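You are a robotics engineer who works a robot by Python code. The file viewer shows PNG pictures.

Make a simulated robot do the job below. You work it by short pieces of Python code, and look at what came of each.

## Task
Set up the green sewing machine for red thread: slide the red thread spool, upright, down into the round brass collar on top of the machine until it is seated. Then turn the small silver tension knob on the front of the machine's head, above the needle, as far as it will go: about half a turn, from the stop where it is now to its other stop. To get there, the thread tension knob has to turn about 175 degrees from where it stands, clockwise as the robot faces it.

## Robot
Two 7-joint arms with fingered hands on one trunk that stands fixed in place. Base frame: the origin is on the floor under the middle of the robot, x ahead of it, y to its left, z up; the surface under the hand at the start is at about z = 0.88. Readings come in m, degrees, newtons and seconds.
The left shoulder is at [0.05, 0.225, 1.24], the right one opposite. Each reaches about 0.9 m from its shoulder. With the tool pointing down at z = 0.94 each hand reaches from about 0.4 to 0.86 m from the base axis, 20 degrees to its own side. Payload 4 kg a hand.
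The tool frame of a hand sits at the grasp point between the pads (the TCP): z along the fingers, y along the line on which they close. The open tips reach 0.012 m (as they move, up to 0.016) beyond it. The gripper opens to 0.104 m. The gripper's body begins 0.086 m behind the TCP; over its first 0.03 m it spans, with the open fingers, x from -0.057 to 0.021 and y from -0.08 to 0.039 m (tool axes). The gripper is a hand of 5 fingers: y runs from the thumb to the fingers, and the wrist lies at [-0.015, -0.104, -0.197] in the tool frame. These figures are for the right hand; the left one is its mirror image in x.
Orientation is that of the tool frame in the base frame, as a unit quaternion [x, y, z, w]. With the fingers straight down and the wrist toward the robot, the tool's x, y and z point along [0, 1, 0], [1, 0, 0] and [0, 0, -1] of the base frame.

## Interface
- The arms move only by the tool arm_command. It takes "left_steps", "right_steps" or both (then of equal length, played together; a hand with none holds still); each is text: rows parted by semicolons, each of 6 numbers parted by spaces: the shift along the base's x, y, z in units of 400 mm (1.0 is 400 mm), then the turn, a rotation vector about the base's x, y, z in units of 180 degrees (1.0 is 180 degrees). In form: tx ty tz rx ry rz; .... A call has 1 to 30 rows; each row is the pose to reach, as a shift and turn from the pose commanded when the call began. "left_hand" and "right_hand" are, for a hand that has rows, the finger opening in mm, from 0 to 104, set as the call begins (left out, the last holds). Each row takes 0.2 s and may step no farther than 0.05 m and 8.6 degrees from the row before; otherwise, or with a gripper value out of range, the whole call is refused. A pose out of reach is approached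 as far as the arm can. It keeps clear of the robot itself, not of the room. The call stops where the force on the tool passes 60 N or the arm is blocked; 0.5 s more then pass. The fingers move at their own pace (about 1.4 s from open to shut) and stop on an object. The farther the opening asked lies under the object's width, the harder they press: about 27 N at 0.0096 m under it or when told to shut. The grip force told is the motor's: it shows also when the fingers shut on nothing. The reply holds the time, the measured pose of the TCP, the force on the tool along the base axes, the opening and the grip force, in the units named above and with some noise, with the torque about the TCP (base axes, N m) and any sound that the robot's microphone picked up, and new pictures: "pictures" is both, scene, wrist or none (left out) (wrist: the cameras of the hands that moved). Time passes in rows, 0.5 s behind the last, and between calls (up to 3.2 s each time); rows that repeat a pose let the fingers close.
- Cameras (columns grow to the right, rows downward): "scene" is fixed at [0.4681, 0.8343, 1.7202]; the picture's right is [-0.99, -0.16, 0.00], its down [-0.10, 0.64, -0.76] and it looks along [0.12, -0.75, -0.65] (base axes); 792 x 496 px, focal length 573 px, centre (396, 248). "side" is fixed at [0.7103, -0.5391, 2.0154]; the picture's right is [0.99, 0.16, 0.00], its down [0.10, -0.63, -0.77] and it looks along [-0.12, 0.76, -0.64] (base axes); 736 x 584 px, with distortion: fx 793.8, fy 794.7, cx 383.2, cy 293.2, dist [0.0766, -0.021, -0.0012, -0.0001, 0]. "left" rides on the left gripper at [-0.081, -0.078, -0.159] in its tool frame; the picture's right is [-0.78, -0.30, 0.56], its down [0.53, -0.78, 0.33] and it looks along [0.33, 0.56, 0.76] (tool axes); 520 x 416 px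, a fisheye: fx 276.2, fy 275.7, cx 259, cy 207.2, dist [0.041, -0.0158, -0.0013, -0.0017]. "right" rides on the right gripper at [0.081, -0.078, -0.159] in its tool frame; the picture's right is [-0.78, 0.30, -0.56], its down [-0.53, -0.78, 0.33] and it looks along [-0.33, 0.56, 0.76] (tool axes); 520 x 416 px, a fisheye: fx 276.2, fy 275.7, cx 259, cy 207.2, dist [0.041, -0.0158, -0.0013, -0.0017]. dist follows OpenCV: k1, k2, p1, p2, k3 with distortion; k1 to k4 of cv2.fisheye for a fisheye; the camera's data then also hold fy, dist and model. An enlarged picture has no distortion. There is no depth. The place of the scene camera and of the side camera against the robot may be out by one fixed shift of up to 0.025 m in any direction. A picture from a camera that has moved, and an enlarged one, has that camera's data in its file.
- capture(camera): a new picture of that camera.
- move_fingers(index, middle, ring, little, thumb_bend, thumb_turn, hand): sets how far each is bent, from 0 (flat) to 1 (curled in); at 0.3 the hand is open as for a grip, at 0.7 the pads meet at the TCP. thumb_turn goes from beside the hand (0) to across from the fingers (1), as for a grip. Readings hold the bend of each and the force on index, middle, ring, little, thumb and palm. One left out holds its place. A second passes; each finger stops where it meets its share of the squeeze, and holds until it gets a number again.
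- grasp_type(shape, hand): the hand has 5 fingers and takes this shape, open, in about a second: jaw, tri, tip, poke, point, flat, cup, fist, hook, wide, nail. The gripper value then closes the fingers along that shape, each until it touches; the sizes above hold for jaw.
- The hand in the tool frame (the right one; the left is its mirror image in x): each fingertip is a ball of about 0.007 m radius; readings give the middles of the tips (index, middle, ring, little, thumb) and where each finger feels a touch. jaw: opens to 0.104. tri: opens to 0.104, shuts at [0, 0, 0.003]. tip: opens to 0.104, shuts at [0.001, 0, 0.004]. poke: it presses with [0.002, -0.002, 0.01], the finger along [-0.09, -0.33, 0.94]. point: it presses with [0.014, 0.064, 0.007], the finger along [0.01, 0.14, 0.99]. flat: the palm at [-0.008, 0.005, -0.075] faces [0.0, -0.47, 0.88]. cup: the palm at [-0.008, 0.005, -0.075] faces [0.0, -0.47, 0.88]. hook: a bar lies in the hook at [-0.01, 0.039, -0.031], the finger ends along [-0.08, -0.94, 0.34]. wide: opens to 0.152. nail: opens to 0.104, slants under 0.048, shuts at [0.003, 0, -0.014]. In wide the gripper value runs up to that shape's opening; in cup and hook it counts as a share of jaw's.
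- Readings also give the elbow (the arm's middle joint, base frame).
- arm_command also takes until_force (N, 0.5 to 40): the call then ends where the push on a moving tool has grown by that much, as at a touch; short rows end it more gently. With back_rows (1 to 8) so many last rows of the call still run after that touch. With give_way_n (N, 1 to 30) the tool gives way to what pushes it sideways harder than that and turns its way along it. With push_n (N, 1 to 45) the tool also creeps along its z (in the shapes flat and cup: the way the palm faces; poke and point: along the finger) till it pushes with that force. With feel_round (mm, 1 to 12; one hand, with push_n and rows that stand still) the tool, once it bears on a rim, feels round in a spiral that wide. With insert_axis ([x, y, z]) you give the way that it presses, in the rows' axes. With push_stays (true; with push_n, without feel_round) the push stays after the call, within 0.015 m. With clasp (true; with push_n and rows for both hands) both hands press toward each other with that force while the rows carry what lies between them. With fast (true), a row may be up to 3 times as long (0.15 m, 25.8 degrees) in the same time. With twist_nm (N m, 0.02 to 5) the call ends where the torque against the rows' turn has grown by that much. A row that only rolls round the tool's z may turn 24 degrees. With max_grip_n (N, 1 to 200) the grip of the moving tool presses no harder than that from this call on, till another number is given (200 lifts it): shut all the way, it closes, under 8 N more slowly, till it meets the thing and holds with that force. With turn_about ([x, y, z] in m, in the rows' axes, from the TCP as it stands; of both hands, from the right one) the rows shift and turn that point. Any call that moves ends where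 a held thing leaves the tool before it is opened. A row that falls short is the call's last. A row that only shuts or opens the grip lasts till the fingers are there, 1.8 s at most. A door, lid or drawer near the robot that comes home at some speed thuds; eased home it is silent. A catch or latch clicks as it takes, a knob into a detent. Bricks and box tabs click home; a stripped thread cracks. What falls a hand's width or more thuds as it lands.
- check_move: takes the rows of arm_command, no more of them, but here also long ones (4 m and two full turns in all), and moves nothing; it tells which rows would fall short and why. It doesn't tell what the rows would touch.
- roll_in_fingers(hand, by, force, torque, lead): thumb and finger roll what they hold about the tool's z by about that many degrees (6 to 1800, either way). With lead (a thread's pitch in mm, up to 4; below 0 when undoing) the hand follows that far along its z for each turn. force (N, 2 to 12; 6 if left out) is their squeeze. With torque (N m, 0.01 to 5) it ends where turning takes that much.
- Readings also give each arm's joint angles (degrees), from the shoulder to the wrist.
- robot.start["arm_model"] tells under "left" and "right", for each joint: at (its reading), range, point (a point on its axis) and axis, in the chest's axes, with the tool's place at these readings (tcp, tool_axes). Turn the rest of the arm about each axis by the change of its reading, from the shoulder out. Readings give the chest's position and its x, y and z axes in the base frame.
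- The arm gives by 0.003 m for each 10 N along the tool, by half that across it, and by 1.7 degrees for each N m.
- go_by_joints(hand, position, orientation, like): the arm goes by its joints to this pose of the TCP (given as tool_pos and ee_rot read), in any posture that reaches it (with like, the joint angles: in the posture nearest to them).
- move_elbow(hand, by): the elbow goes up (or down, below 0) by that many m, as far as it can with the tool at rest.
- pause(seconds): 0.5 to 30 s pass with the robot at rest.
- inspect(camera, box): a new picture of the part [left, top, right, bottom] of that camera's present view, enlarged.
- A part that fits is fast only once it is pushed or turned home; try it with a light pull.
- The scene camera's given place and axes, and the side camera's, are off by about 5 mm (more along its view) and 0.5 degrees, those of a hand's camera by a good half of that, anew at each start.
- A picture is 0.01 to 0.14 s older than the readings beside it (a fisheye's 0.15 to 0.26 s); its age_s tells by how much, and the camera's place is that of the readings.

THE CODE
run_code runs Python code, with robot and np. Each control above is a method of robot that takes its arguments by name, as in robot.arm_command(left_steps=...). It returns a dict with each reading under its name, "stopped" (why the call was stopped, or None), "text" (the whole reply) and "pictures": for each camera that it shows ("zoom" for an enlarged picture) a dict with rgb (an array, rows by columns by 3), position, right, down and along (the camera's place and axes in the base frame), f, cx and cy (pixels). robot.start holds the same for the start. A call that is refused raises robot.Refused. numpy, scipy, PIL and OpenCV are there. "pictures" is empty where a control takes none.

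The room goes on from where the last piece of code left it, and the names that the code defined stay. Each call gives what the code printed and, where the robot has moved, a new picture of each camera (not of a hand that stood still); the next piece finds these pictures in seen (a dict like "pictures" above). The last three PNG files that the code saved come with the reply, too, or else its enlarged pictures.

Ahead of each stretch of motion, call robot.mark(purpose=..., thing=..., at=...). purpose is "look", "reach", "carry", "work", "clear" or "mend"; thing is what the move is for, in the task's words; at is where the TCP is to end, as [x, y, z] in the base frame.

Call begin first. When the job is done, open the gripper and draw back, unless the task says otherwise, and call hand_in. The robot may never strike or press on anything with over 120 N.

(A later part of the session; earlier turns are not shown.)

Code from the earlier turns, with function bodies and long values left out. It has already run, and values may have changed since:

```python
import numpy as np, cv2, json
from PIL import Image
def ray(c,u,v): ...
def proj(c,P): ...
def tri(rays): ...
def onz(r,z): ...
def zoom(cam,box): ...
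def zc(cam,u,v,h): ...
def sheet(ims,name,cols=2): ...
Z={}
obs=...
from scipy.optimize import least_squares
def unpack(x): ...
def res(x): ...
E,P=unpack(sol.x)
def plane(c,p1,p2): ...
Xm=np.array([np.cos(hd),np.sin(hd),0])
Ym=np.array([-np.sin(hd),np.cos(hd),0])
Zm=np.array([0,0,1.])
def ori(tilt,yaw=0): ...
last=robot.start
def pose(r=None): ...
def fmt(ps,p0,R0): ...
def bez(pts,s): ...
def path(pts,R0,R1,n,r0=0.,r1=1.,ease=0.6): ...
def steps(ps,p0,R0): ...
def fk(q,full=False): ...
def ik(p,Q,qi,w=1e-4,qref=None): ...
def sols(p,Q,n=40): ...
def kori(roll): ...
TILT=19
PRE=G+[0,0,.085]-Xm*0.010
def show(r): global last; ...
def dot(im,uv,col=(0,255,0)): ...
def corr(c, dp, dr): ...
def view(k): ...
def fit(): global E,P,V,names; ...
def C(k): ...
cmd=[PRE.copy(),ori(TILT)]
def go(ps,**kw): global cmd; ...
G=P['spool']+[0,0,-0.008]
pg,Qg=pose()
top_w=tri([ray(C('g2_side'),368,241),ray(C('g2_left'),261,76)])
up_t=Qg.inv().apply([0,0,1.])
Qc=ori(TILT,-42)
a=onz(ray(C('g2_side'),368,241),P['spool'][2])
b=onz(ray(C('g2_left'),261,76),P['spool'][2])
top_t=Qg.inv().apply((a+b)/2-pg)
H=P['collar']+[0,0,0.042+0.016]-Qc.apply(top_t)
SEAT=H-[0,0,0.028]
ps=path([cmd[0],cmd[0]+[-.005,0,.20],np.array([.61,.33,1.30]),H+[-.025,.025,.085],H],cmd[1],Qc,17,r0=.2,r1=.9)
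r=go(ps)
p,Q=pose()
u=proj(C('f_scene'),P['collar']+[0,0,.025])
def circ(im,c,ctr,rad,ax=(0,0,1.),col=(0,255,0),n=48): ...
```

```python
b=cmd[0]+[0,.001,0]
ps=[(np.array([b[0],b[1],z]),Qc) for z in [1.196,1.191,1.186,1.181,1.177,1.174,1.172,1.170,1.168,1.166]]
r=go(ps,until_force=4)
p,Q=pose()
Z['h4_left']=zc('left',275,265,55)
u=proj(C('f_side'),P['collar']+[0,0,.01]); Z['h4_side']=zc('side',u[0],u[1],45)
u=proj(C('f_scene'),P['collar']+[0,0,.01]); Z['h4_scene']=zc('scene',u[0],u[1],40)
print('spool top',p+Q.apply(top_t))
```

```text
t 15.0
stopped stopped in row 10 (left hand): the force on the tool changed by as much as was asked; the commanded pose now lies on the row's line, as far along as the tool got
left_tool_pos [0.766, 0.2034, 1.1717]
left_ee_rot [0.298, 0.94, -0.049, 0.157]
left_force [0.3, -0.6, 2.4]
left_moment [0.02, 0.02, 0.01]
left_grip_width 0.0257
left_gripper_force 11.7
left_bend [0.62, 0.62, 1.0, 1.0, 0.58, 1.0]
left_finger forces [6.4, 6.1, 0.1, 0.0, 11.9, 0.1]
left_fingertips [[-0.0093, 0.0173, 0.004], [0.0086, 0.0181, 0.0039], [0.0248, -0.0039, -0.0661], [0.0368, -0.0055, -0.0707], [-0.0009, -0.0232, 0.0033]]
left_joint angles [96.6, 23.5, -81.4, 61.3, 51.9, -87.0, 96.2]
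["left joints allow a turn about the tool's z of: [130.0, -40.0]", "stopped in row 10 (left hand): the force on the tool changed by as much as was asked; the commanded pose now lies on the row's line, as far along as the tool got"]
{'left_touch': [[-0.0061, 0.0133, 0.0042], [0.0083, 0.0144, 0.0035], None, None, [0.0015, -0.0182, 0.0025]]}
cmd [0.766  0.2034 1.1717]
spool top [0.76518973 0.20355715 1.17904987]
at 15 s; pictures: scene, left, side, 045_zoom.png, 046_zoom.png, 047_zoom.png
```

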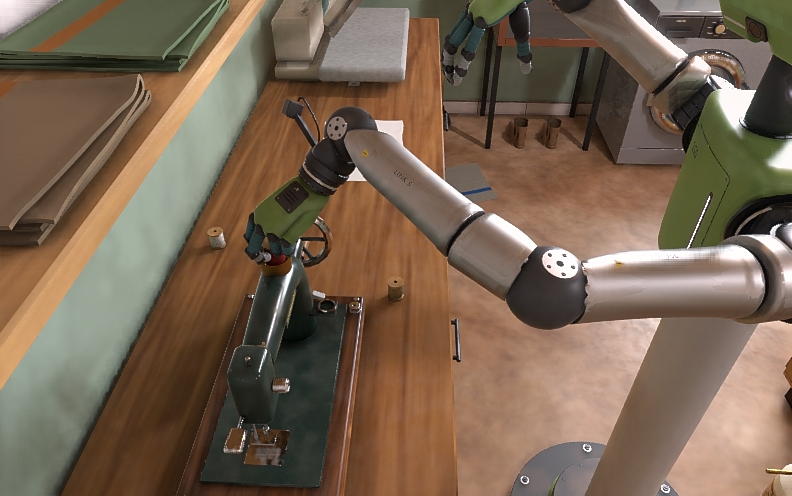

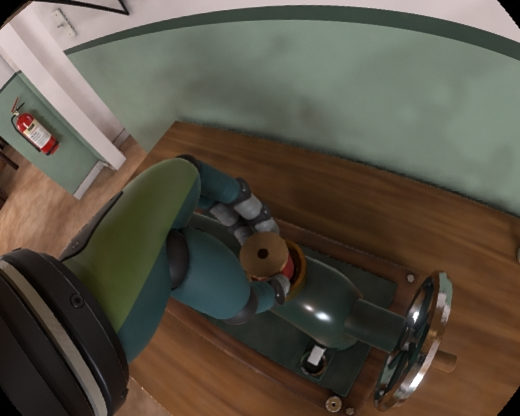

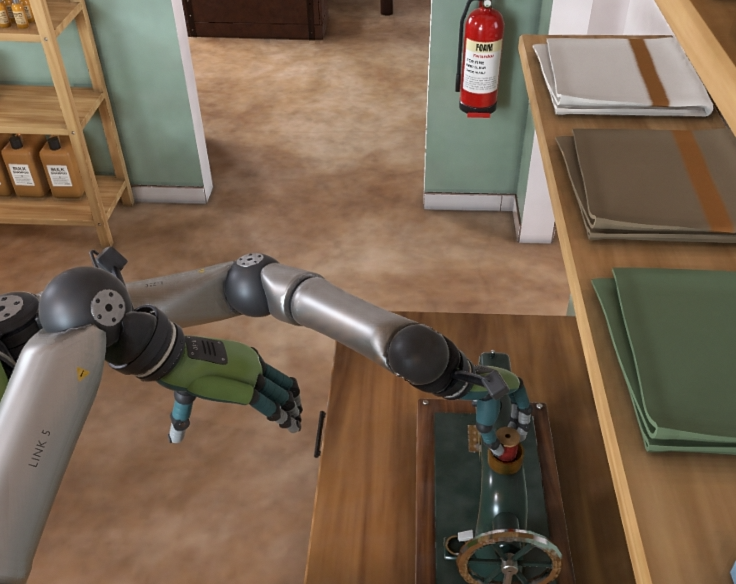

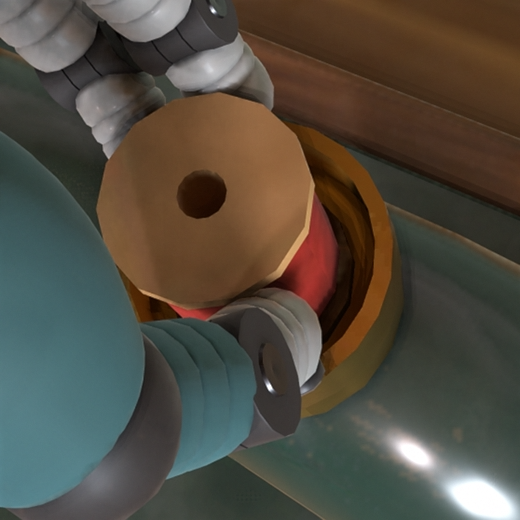

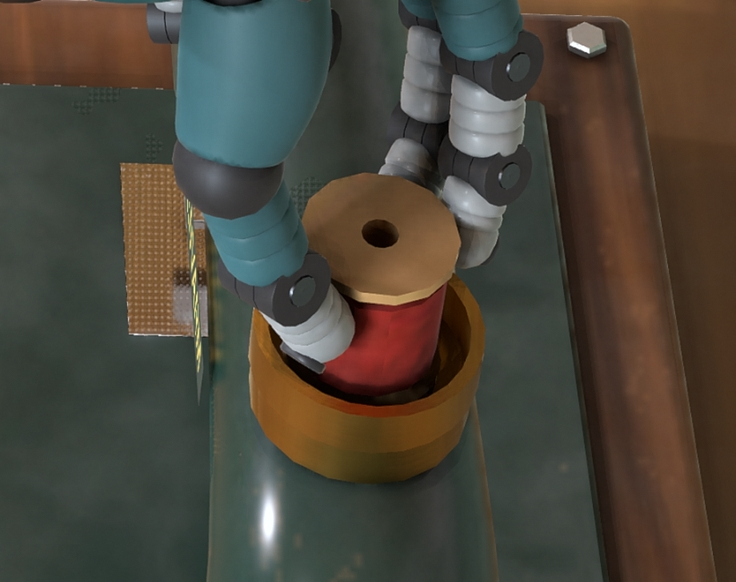

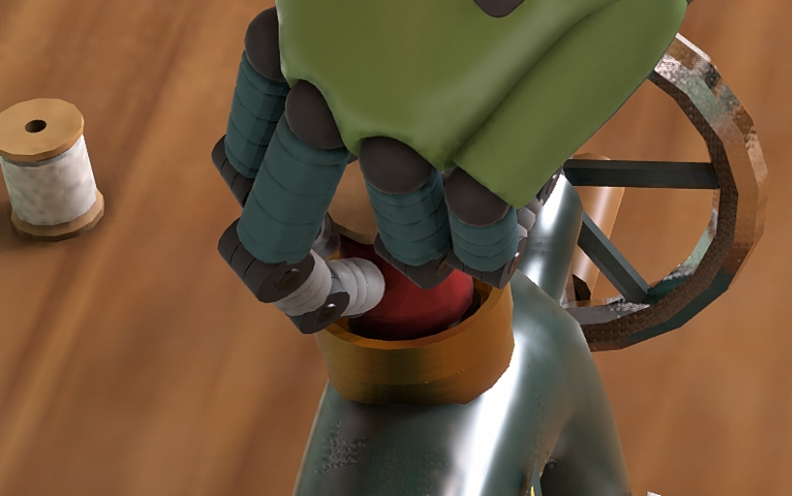

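```python
K=P['knob']
ims=[]
for k in ['kn1_left','kn_side','kn_scene']:
    im=Z[k]['rgb'].copy(); c=C(k)
    circ(im,c,K,.0072,Xm);circ(im,c,K+Xm*.003,.0105,Xm,(0,255,255));circ(im,c,K+Xm*.021,.0112,Xm,(255,0,255)); ims.append(im)
    Image.fromarray(im).save(k+'.png')
p,Q=pose(); cmd=[p,Qc]
def mk(roll):
    PK=K-Xm*.045
    return path([p,p+[0,0,.075],p+[-.09,.05,.11],PK+[-.06,-.02,.09],PK],Qc,kori(roll),17,r0=.15,r1=.97)
for roll in [0,10,20,30]:
    ps=mk(roll); seq=ps+[(K+Xm*.005,kori(roll))]+[(K+Xm*.005,kori(roll+a)) for a in range(19,191,19)]
    print(roll,steps(ps,*cmd),robot.check_move(left_steps=fmt(seq,*cmd))['text'].split('\n')[0])
```

```text
0 (np.float64(0.026556503928252883), np.float64(7.553747270635432)) every row is in reach
10 (np.float64(0.026556503928252883), np.float64(7.29969580998748)) every row is in reach
20 (np.float64(0.026556503928252883), np.float64(7.140243230364011)) every row is in reach
30 (np.float64(0.026556503928252883), np.float64(7.08193882707807)) every row is in reach
at 15 s; pictures: scene, side, kn1_left.png, kn_side.png, kn_scene.png
```

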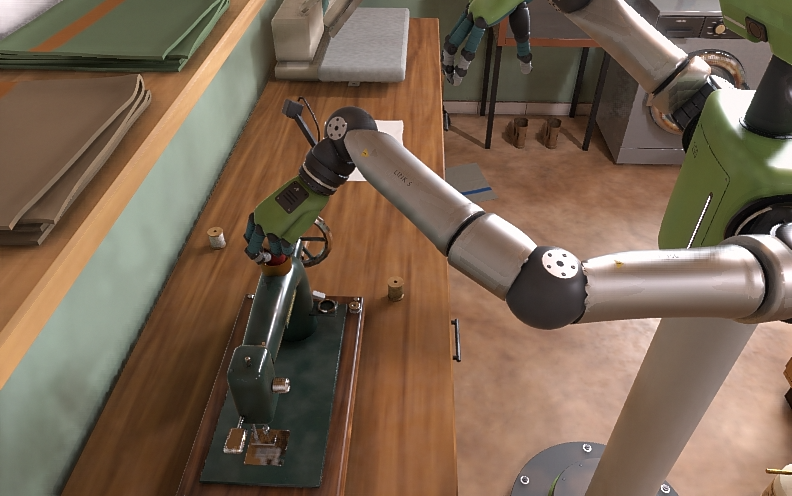

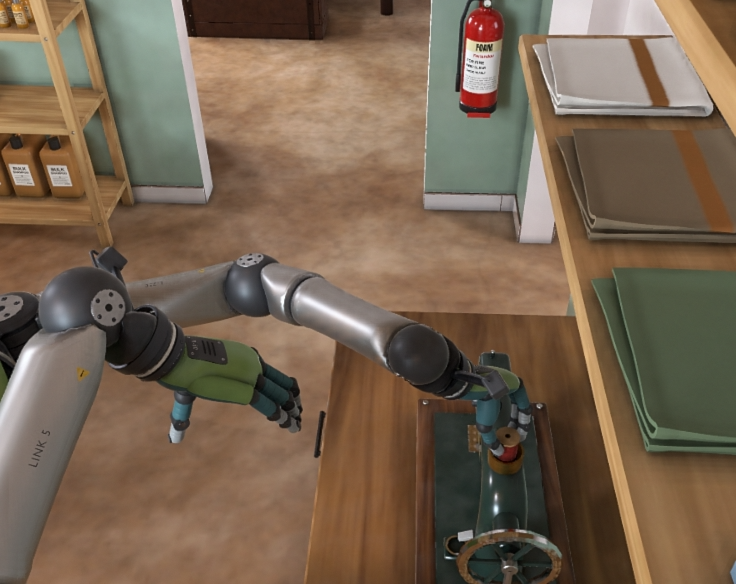

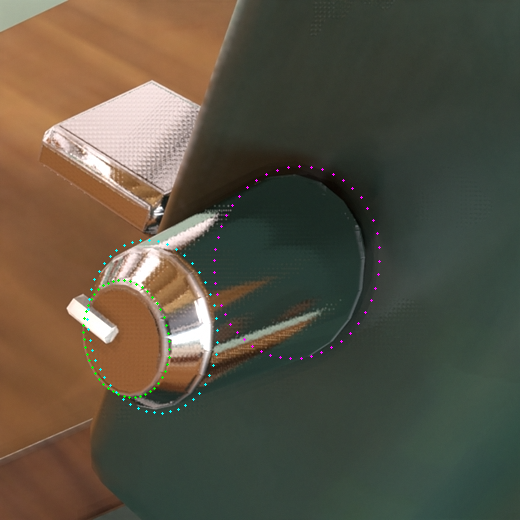

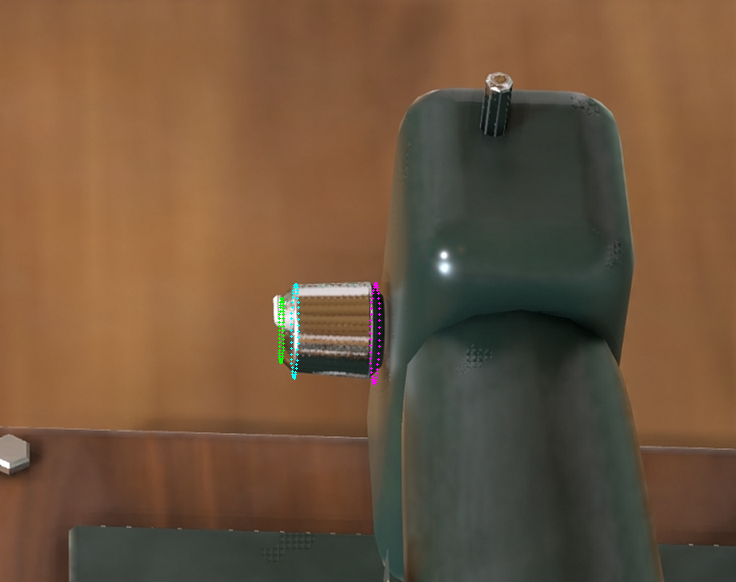

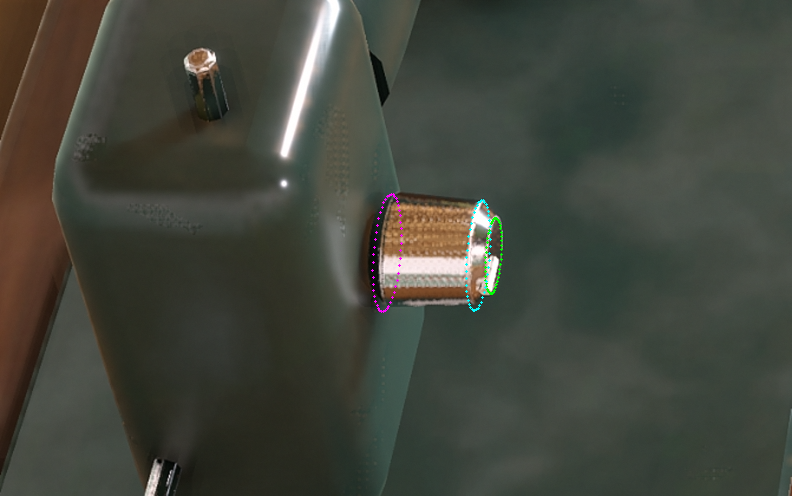

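```python
ROLL=15
p=cmd[0].copy(); PK=K-Xm*.045
ps=path([p,p+[0,0,.09],p+[-.08,.04,.11],PK+[-.07,-.02,.09],PK],Qc,kori(ROLL),18,r0=.18,r1=.97)
T=np.array([[-.009,.034,.004],[.009,.034,.004],[0,-.034,.003]])
for a,Q in ps:
    w=a+Q.apply(T); print(np.round(a,3),'tips lowest',round(w[:,2].min(),3),'depth',round(((w-K)@Xm).max(),3),'to spool top',round(np.linalg.norm(w-(P['collar']+[0,0,.028]),axis=1).min(),3))
robot.mark(purpose='clear',thing='red thread spool',at=[float(a) for a in p])
r=go([(p,Qc)],left_hand=52)
assert r['left_grip_width']>0.045
robot.mark(purpose='reach',thing='thread tension knob',at=[float(a) for a in K+Xm*.006])
r=go(ps)
cl=robot.capture(camera='left')['pictures']['left']; Z['f5_left']=cl
u=proj(C('f5_left'),K+Xm*.008); Z['k5_left']=zc('left',u[0],u[1],35)
u=proj(C('f_side'),P['collar']+[0,0,.01]); Z['h5_side']=zc('side',u[0],u[1],45)
u=proj(C('f_scene'),P['collar']+[0,0,.01]); Z['h5_scene']=zc('scene',u[0],u[1],40)
im=Z['k5_left']['rgb'].copy(); c=C('k5_left'); circ(im,c,K,.0072,Xm);circ(im,c,K+Xm*.003,.010,Xm,(0,255,255)); dot(im,proj(c,K)); print(proj(c,K))
sheet([Z['k5_left']['rgb'],im],'a.png')
Image.fromarray(Z['h5_side']['rgb']).save('b.png');Image.fromarray(Z['h5_scene']['rgb']).save('c.png')
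```

```text
[0.766 0.204 1.182] tips lowest 1.175 depth 0.079 to spool top 0.033
[0.764 0.205 1.195] tips lowest 1.188 depth 0.077 to spool top 0.035
[0.759 0.208 1.21 ] tips lowest 1.204 depth 0.073 to spool top 0.044
[0.749 0.214 1.225] tips lowest 1.219 depth 0.064 to spool top 0.058
[0.734 0.225 1.236] tips lowest 1.23 depth 0.049 to spool top 0.072
[0.715 0.239 1.239] tips lowest 1.233 depth 0.032 to spool top 0.085
[0.697 0.254 1.236] tips lowest 1.229 depth 0.014 to spool top 0.098
[0.68  0.271 1.228] tips lowest 1.22 depth -0.003 to spool top 0.112
[0.664 0.288 1.216] tips lowest 1.207 depth -0.018 to spool top 0.126
[0.651 0.305 1.202] tips lowest 1.192 depth -0.032 to spool top 0.14
[0.64  0.321 1.185] tips lowest 1.175 depth -0.043 to spool top 0.155
[0.633 0.336 1.167] tips lowest 1.156 depth -0.051 to spool top 0.169
[0.629 0.349 1.149] tips lowest 1.138 depth -0.056 to spool top 0.182
[0.629 0.36  1.13 ] tips lowest 1.12 depth -0.058 to spool top 0.192
[0.632 0.369 1.113] tips lowest 1.104 depth -0.056 to spool top 0.2
[0.638 0.375 1.099] tips lowest 1.09 depth -0.052 to spool top 0.205
[0.644 0.379 1.088] tips lowest 1.079 depth -0.047 to spool top 0.209
[0.65  0.381 1.08 ] tips lowest 1.071 depth -0.041 to spool top 0.211
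t 16.6
stopped None
left_tool_pos [0.7661, 0.2032, 1.1714]
left_ee_rot [0.298, 0.94, -0.049, 0.157]
left_force [1.2, 0.8, 0.4]
left_moment [0.0, -0.02, 0.0]
left_grip_width 0.0515
left_gripper_force 0.0
left_bend [0.5, 0.51, 0.95, 0.96, 0.5, 1.0]
left_finger forces [0.0, 0.0, 0.0, 0.0, 0.0, 0.0]
left_fingertips [[-0.009, 0.0335, 0.0042], [0.0092, 0.0328, 0.0041], [0.0249, -0.0062, -0.0559], [0.0368, -0.0082, -0.0609], [0.0002, -0.0336, 0.0042]]
left_joint angles [96.6, 23.5, -81.4, 61.3, 51.9, -87.0, 96.2]
["left joints allow a turn about the tool's z of: [130.0, -40.0]"]
{}
cmd [0.766  0.2034 1.1717]
t 20.6
stopped None
left_tool_pos [0.6494, 0.3827, 1.0792]
left_ee_rot [0.05, 0.705, 0.133, 0.694]
left_force [-0.8, 0.2, 0.6]
left_moment [-0.02, 0.0, -0.01]
left_grip_width 0.0515
left_gripper_force 0.0
left_bend [0.5, 0.5, 0.95, 0.96, 0.5, 1.0]
left_finger forces [0.1, 0.1, 0.0, 0.0, 0.0, 0.0]
left_fingertips [[-0.009, 0.0335, 0.0042], [0.0092, 0.0328, 0.0041], [0.025, -0.007, -0.0554], [0.0368, -0.0082, -0.0609], [0.0002, -0.0336, 0.0042]]
left_joint angles [43.2, 50.0, -61.7, 101.2, -38.6, -88.5, 172.4]
["left joints allow a turn about the tool's z of: [340.0, -210.0]"]
{}
cmd [0.6497 0.3805 1.0798]
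[224.95834099 244.2805987 ]
at 21 s; pictures: scene, left, side, a.png, b.png, c.png
```

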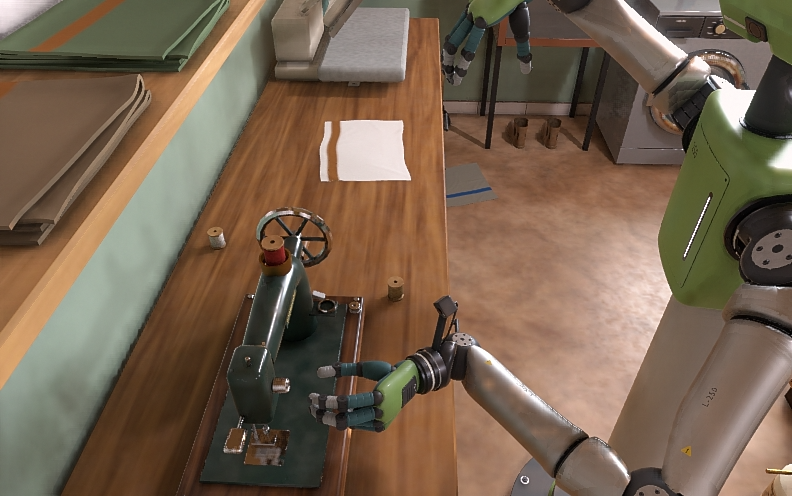

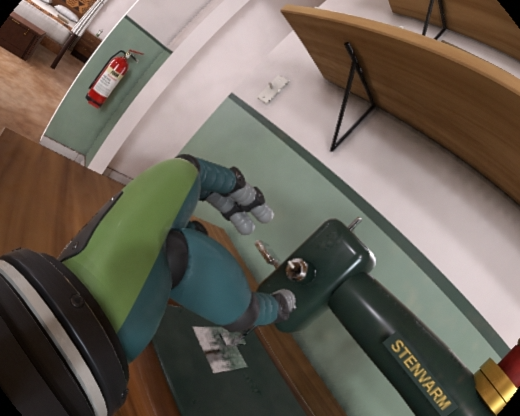

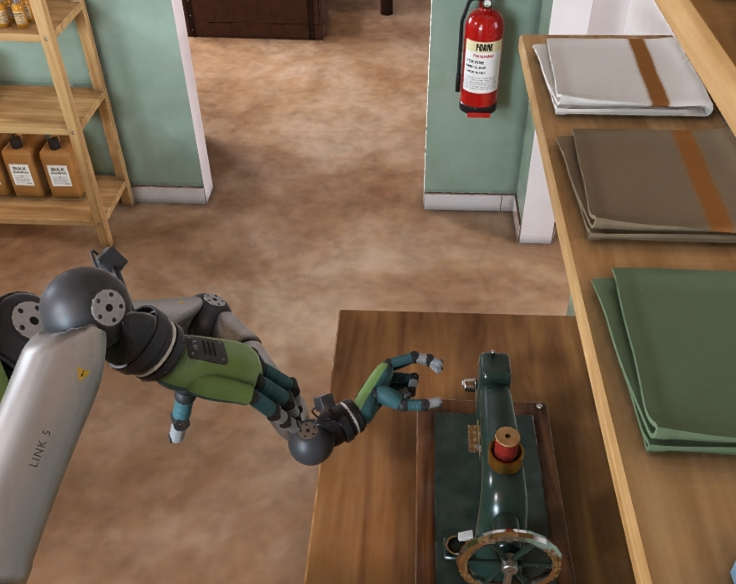

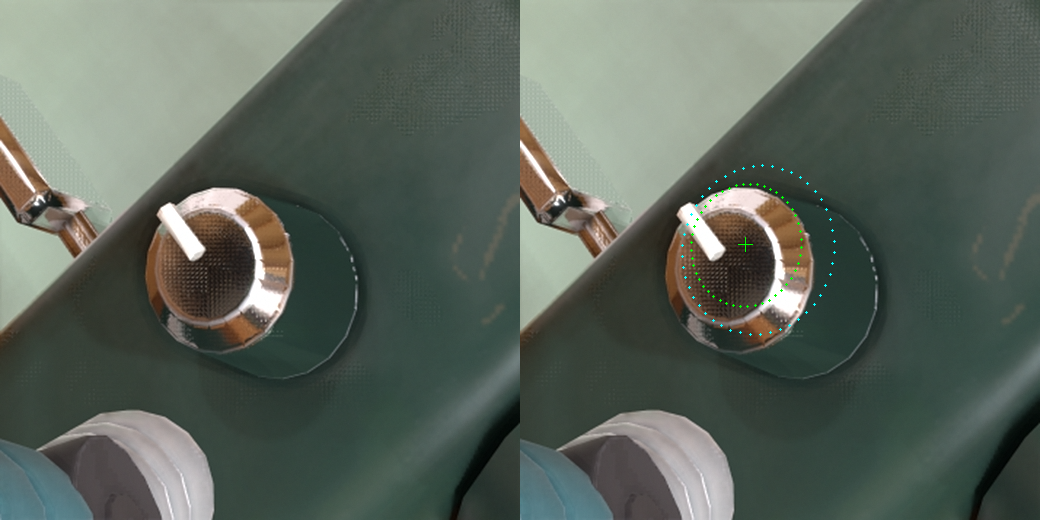

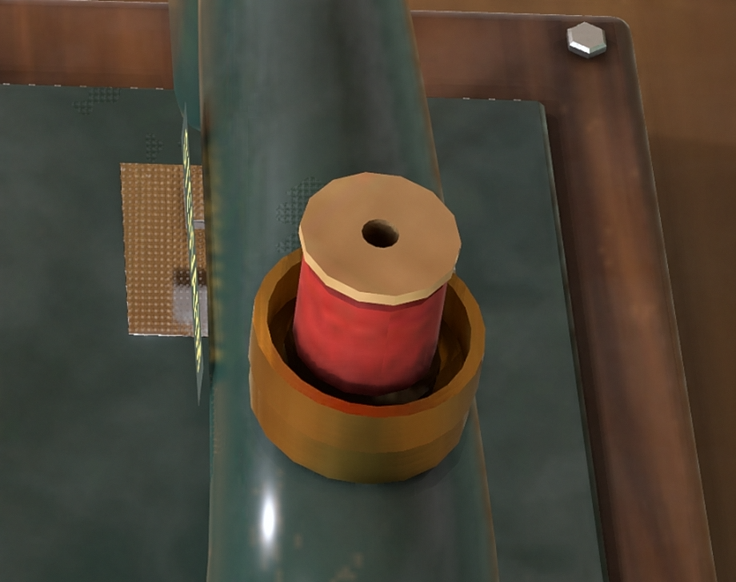

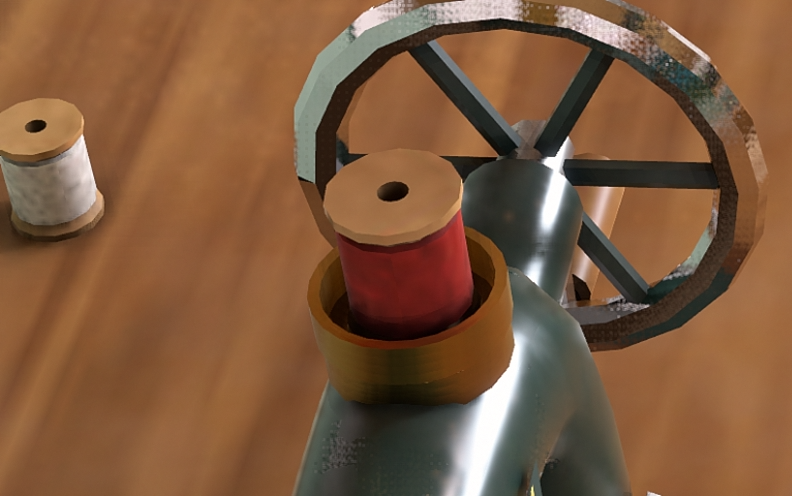

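```python
obs['knob']+=[('k5_left',206,266)]
obs['seated']=[('h5_side',380,233),('h5_scene',393,191),('h4_left',202,194)]
fit()
K=P['knob']
def onplane(r,p0,n): o,d=r; return o+d*((p0-o)@n)/(d@n)
def ang(v): return np.degrees(np.arctan2(-(v@Ym),v@Zm))  # clockwise from 12 o'clock as the robot faces it
for k,a,b in [('k5_left',(196,255),(163,209)),('kn1_left',(110,335),(72,305))]:
    c=C(k); A=onplane(ray(c,*a),K-Xm*.002,Xm);B=onplane(ray(c,*b),K-Xm*.002,Xm); print(k,'pointer',ang(B-A),np.round(A-K,4),np.round(B-K,4))
print('knob by this view',onplane(ray(C('k5_left'),206,266),K,Xm))
print('seated - collar',P['seated']-P['collar'])
p,Q=pose(); print(Q.inv().apply(K-p),np.degrees((Q*kori(ROLL).inv()).as_rotvec()))
```

```text
known b1_left [2.  2.5]
known b1_left [-6.4  0. ]
known sp1_left [-8.9  1.9]
known th1_side [-0.3 -2.7]
known th1_scene [  3.1 -15. ]
cost 23.63954482500656 63
scene [-0.0007 -0.0019 -0.0037 -0.0013  0.0037  0.0135] [ 0.17 -0.06  0.36]
side [-0.0007  0.0011  0.0041 -0.0013  0.0037  0.0135] [0.26 0.24 0.15]
left [-0.0017  0.002   0.0025 -0.      0.      0.    ] [ 0.03 -0.06 -0.09]
right [-0.0007 -0.0015  0.0013 -0.      0.      0.    ] [0.17 0.01 0.09]
spool [0.5999 0.3755 0.9207] [0.0006 0.0007 0.0011]
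collar [0.7647 0.2028 1.1486] [0.0007 0.0007 0.0009]
pin [0.7365 0.4009 1.148 ] [0.0006 0.0007 0.0008]
knob [0.6946 0.3863 1.0775] [0.0006 0.0007 0.0007]
boltFL [0.6274 0.4751 0.9308] [0.0007 0.0013 0.0018]
boltFR [0.6752 0.0674 0.9329] [0.0015 0.0015 0.0029]
bobbin [0.6716 0.0936 0.9427] [0.0014 0.0014 0.0027]
plFL [0.6466 0.4495 0.9341] [0.0006 0.0009 0.0012]
plBL [0.8234 0.4706 0.9338] [0.0011 0.0012 0.0016]
plFR [0.6899 0.0852 0.9338] [0.0018 0.0022 0.004 ]
seated [0.7641 0.2026 1.1789] [0.0006 0.0008 0.001 ]
k5_left pointer -88.90796246076573 [-0.0021  0.0006  0.0001] [-0.0029  0.0077  0.0003]
kn1_left pointer -89.82923290385186 [-0.0021  0.0003  0.0016] [-0.0029  0.0075  0.0017]
knob by this view [0.69464978 0.38621702 1.07725923]
seated - collar [-0.00064764 -0.00016308  0.03025322]
[ 0.0011877  -0.00211339  0.04534838] [-0.09517853  0.00016936 -0.05795099]
at 21 s; pictures: none, as the robot has not moved
```

```python
cmd=[p.copy(),kori(ROLL)]
KG=K+Xm*.0055
ps=path([p,KG-Xm*.025,KG],cmd[1],cmd[1],5)
print(robot.check_move(left_steps=fmt(ps,*cmd))['text'].split('\n')[0])
robot.mark(purpose='reach',thing='thread tension knob',at=[float(a) for a in KG])
r=go(ps,left_hand=42)
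p,Q=pose(); kt=Q.inv().apply(K-p); print('knob face in tool',kt)
if not r['stopped'] and np.linalg.norm(r['left_force'])<4 and np.linalg.norm(kt[:2])<.002:
    r=go([tuple(cmd)],left_hand=0,max_grip_n=14)
Z['k6_left']=zc('left',265,255,40); Z['k6_side']=zc('side',465,385,45); Z['k6_scene']=zc('scene',285,388,40)
```

```text
every row is in reach
t 22.1
stopped None
left_tool_pos [0.7007, 0.3872, 1.0811]
left_ee_rot [0.05, 0.705, 0.133, 0.694]
left_force [0.4, 0.6, 0.3]
left_moment [0.01, 0.01, -0.04]
left_grip_width 0.0416
left_gripper_force 0.0
left_bend [0.54, 0.54, 0.95, 0.96, 0.54, 1.0]
left_finger forces [0.0, 0.0, 0.0, 0.1, 0.0, 0.0]
left_fingertips [[-0.0078, 0.0282, 0.0043], [0.0082, 0.0277, 0.0029], [0.025, -0.007, -0.0554], [0.0355, -0.0085, -0.0613], [-0.0004, -0.0287, 0.0034]]
left_joint angles [40.5, 41.2, -50.4, 90.0, -43.6, -78.2, 168.2]
["left joints allow a turn about the tool's z of: [220.0, -240.0]"]
{}
cmd [0.7001 0.387  1.0775]
knob face in tool [ 0.00344493 -0.00105994 -0.00612341]
at 22 s; pictures: scene, left, side, 063_zoom.png, 064_zoom.png, 065_zoom.png
```

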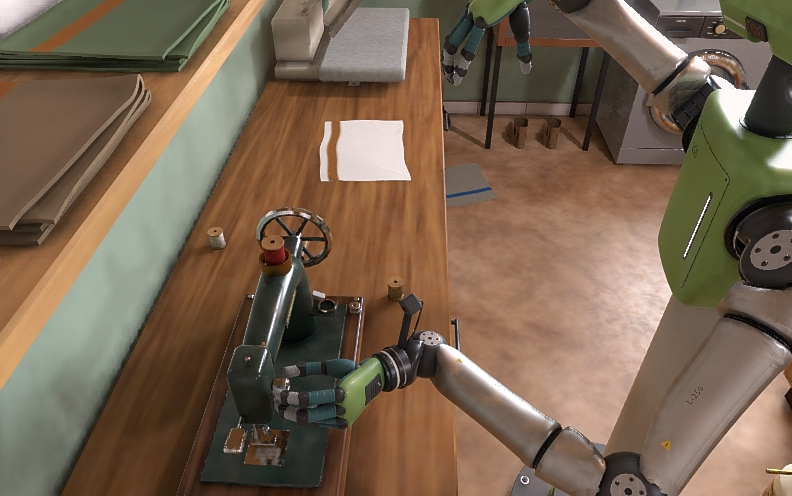

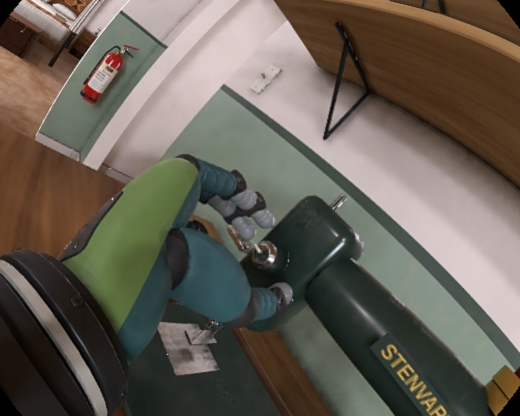

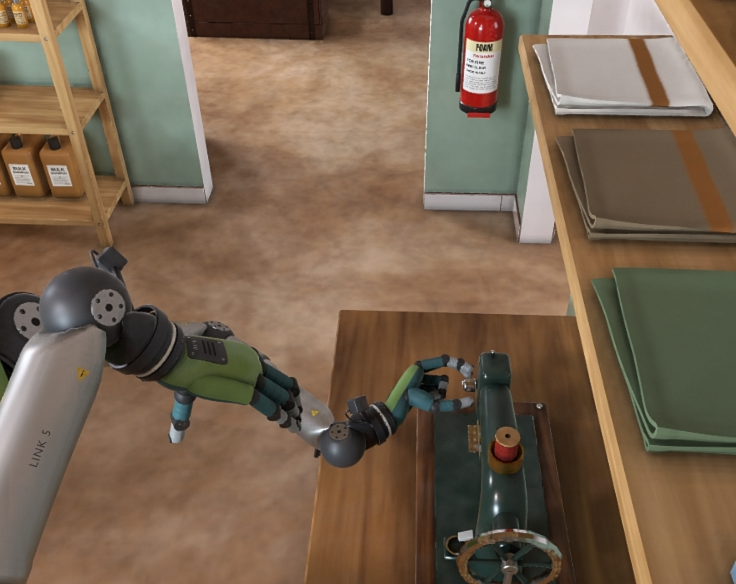

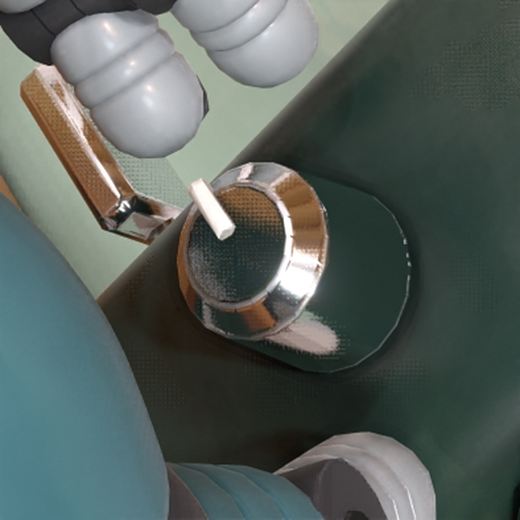

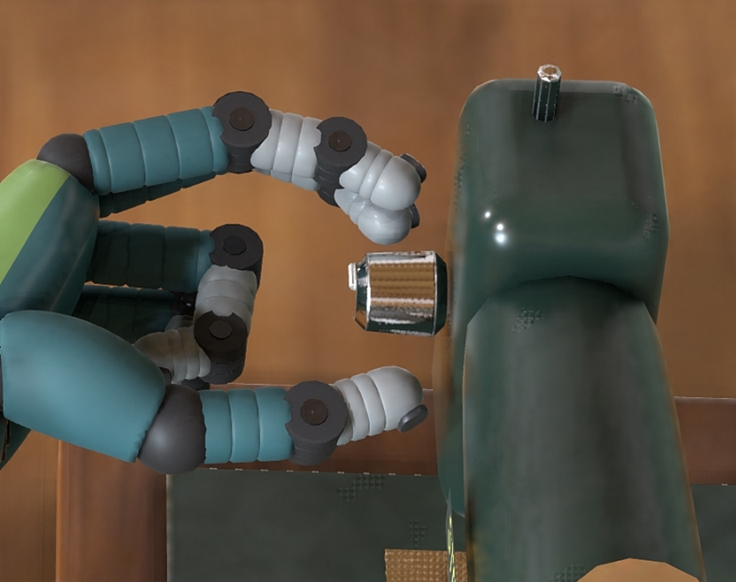

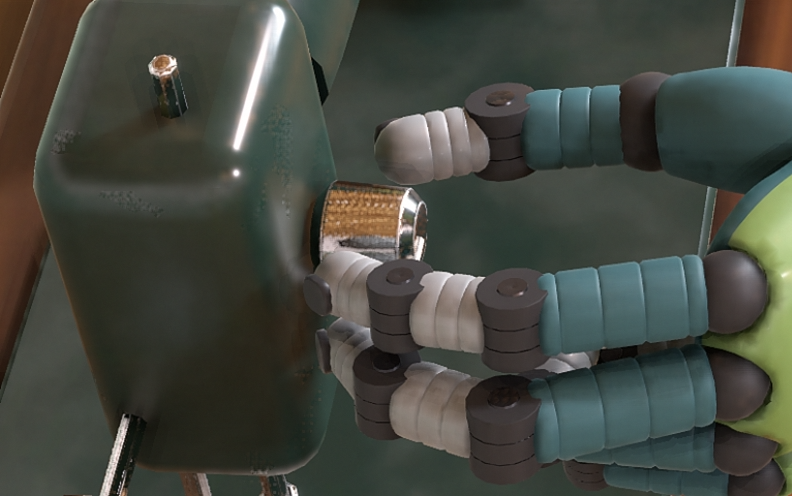

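```python
c=Z['k6_left']; print('tcp from camera data',c['position']-Q.apply([-0.081,-0.078,-0.159]), 'reading',p)
c=Z['k5_left']; print('before',c['position']-Q.apply([-0.081,-0.078,-0.159]))
c=C('k6_left'); Kv=onplane(ray(c,237,243),K,Xm); print('knob by view',Kv,'in tool',Q.inv().apply(Kv-p))
```

```text
tcp from camera data [0.6998941  0.3853384  1.08015732] reading [0.7007 0.3872 1.0811]
before [0.6490941  0.3823384  1.07885732]
knob by view [0.69482966 0.38471963 1.08065541] in tool [-0.00002414 -0.00182386 -0.0061224 ]
at 22 s; pictures: none, as the robot has not moved
```

```python
tips=[p+Q.apply(t) for t in last['left_fingertips']]
th=tri([ray(C('k6_side'),392,395),ray(C('k6_scene'),409,149)]); print('thumb seen',th,'read',tips[4])
for k in ['k6_side','k6_scene','k6_left']:
    im=Z[k]['rgb'].copy(); c=C(k)
    for i in (0,1,4):
        uv=proj(c,tips[i]); rad=c['f']*.007/((tips[i]-c['position'])@c['along']); cv2.circle(im,(int(uv[0]),int(uv[1])),int(rad),(255,0,255),1)
    circ(im,c,K,.0072,Xm)
    Image.fromarray(im).save(k+'.png')
for i in range(3):
    c=robot.capture(camera='left')['pictures']['left']; print(c['position']-Q.apply([-0.081,-0.078,-0.159]),c['along'],c['age_s'])
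```

```text
thumb seen (array([0.70636223, 0.35892511, 1.07146493]), [array([-0.0001, -0.    , -0.    ]), array([0.0001, 0.    , 0.    ])]) read [0.70736694 0.35996013 1.07410348]
[0.6998941  0.3853384  1.08015732] [ 0.6834  0.7075 -0.1799] 0.217
[0.6998941  0.3853384  1.08015732] [ 0.6834  0.7075 -0.1799] 0.217
[0.6998941  0.3853384  1.08015732] [ 0.6834  0.7075 -0.1799] 0.217
at 22 s; pictures: k6_side.png, k6_scene.png, k6_left.png
```

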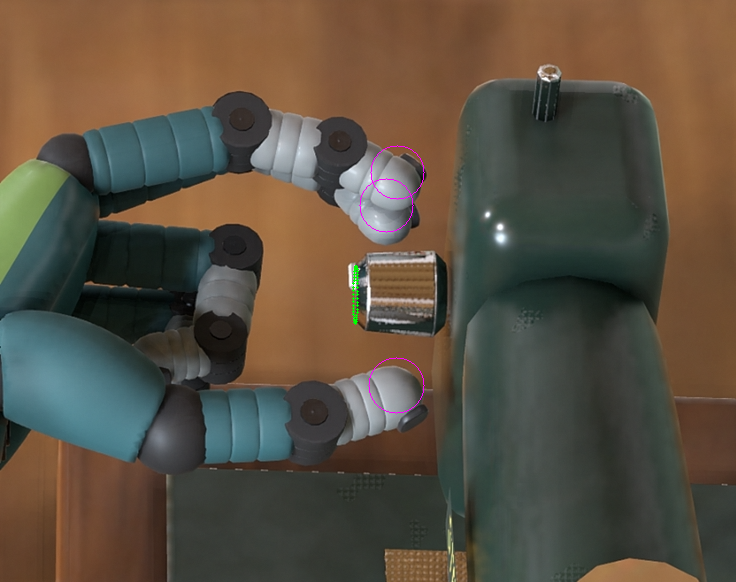

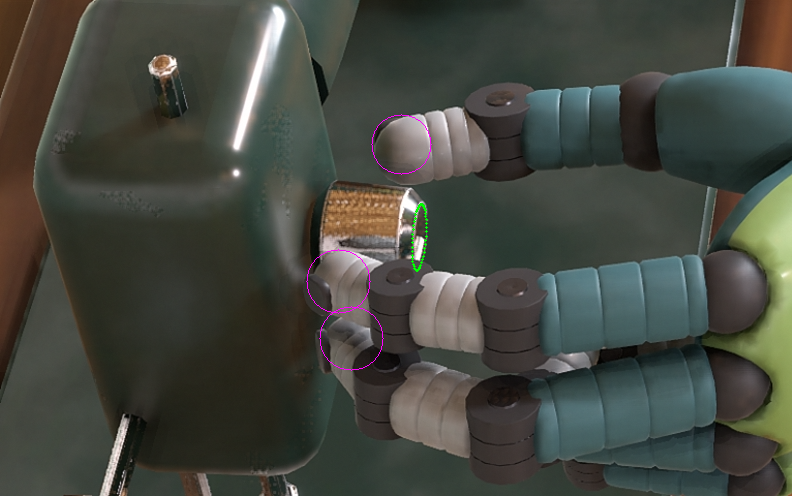

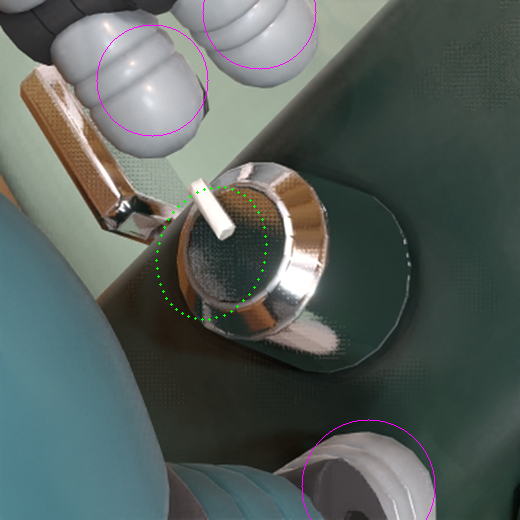

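```python
r=go([tuple(cmd)],left_hand=0,max_grip_n=14)
p,Q=pose()
Z['k7_left']=zc('left',265,255,40); Z['k7_side']=zc('side',465,385,45); Z['k7_scene']=zc('scene',285,388,40)
ft=np.array(r['left_fingertips'])[[0,1,4],:2]
s=least_squares(lambda x:np.linalg.norm(ft-x[:2],axis=1)-x[2],[0,0,.017]); print('circle by tips',s.x)
c=Z['k7_left']; print('tcp from camera data',c['position']-Q.apply([-0.081,-0.078,-0.159]))
```

```text
t 24.0
stopped None
left_tool_pos [0.7009, 0.3873, 1.0816]
left_ee_rot [0.049, 0.706, 0.134, 0.694]
left_force [1.4, 2.4, 1.2]
left_moment [0.03, -0.03, 0.02]
left_grip_width 0.0123
left_gripper_force 14.0
left_bend [0.65, 0.66, 0.99, 1.0, 0.64, 1.0]
left_finger forces [7.0, 5.4, 0.0, 0.0, 9.9, 0.0]
left_fingertips [[-0.0083, 0.0119, 0.0038], [0.0087, 0.0124, 0.0044], [0.0246, -0.0068, -0.0609], [0.0343, -0.0084, -0.0668], [0.0002, -0.0152, 0.0032]]
left_joint angles [40.6, 41.2, -50.4, 89.9, -43.7, -78.2, 168.2]
["left joints allow a turn about the tool's z of: [220.0, -240.0]"]
{'left_touch': [[-0.0061, 0.0082, 0.0053], [0.0061, 0.0078, 0.004], None, None, [-0.0003, -0.0096, 0.0032]]}
cmd [0.7001 0.387  1.0775]
circle by tips [ 0.00056332 -0.00020302  0.01500138]
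tcp from camera data [0.6998024  0.38554829 1.08027979]
at 24 s; pictures: scene, left, side, 071_zoom.png, 072_zoom.png, 073_zoom.png
```

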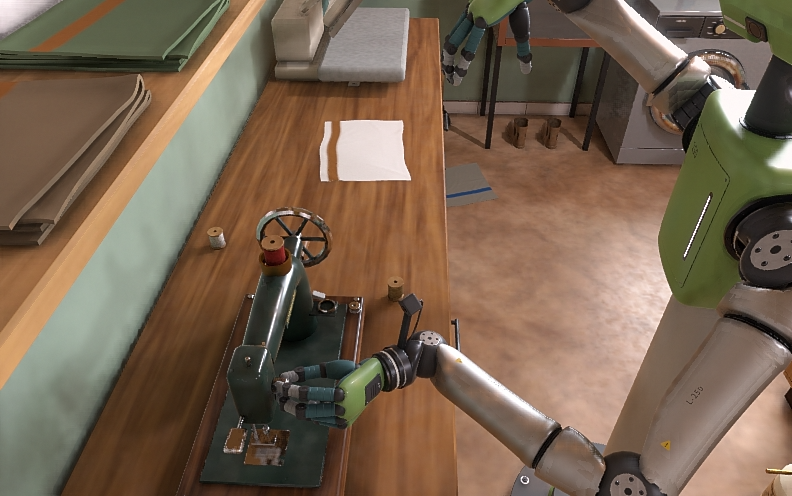

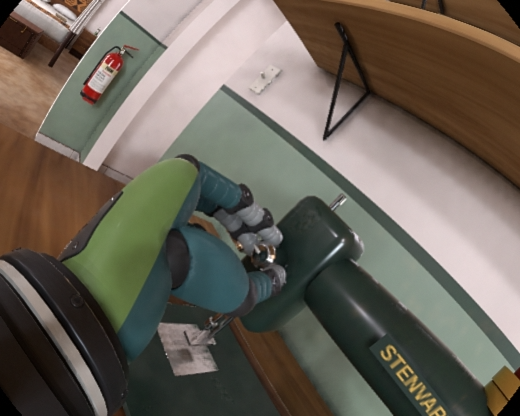

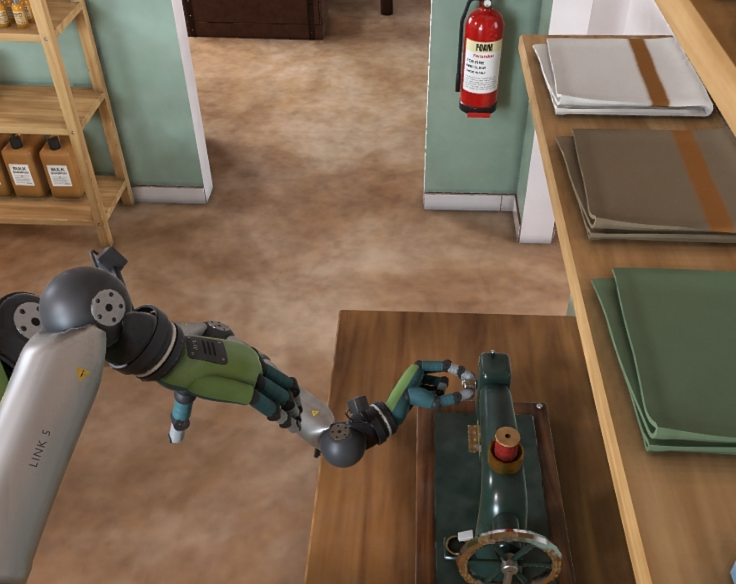

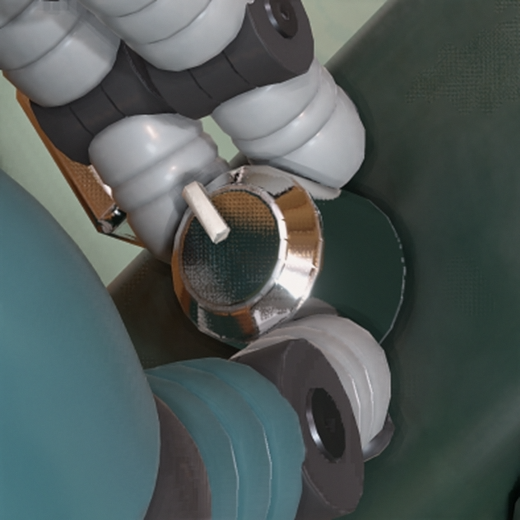

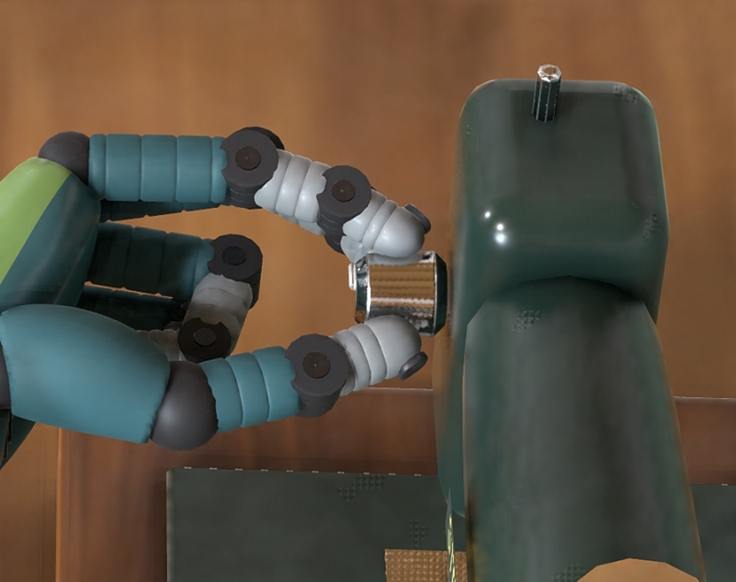

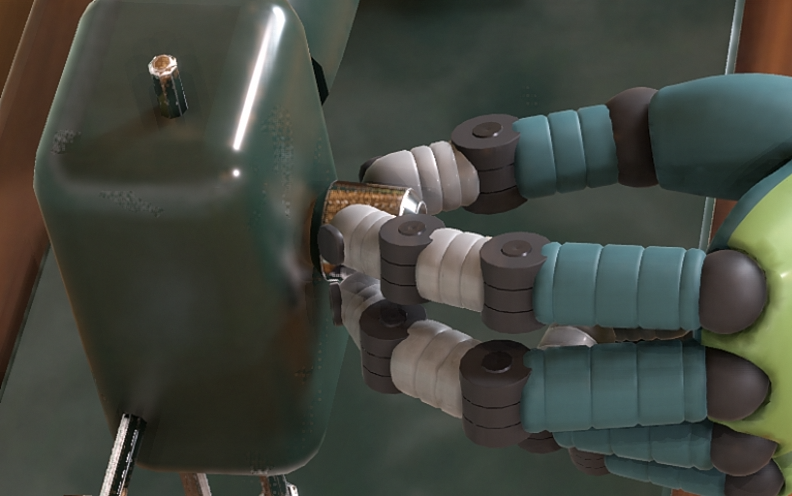

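```python
angs=[4,11,20]+list(range(30,161,10))+[167,172,176,180,184,188]
ps=[(cmd[0].copy(),kori(ROLL+a)) for a in angs]
print(robot.check_move(left_steps=fmt(ps,*cmd))['text'].split('\n')[0])
Qk0=pose()[1]
robot.mark(purpose='work',thing='thread tension knob',at=[float(a) for a in KG])
r=go(ps,roll=True,twist_nm=0.15)
p,Q=pose(); rv=np.degrees((Q*Qk0.inv()).as_rotvec()); print('turned',(rv@Xm)%360,rv,'torque',np.array(r['left_moment'])@Xm)
Z['k8_left']=zc('left',265,255,40); Z['k8_side']=zc('side',465,385,45); Z['k8_scene']=zc('scene',285,388,40)
```

```text
every row is in reach
t 29.0
stopped None
left_tool_pos [0.7, 0.3844, 1.0786]
left_ee_rot [0.7, -0.099, 0.684, -0.181]
left_force [-0.1, -0.3, 3.9]
left_moment [-0.09, -0.03, -0.01]
left_grip_width 0.0104
left_gripper_force 14.0
left_bend [0.67, 0.67, 1.0, 1.0, 0.64, 1.0]
left_finger forces [7.2, 7.8, 0.0, 0.0, 13.6, 0.0]
left_fingertips [[-0.0095, 0.0105, 0.004], [0.0083, 0.0107, 0.0037], [0.0247, -0.0054, -0.0647], [0.0375, -0.0048, -0.0711], [-0.0012, -0.0175, 0.0026]]
left_joint angles [89.7, 69.1, -107.3, 90.0, -150.0, -7.9, 129.2]
["left joints allow a turn about the tool's z of: [150.0, -360.0]"]
{'left_touch': [[-0.0055, 0.0073, 0.0049], [0.0063, 0.0079, 0.0058], None, None, [-0.0003, -0.0099, 0.0029]]}
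cmd [0.7001 0.387  1.0775]
turned 187.97314042660778 [-170.79202838  -20.57490639    0.01740948] torque -0.09293567574601637
at 29 s; pictures: scene, left, side, 077_zoom.png, 078_zoom.png, 079_zoom.png
```

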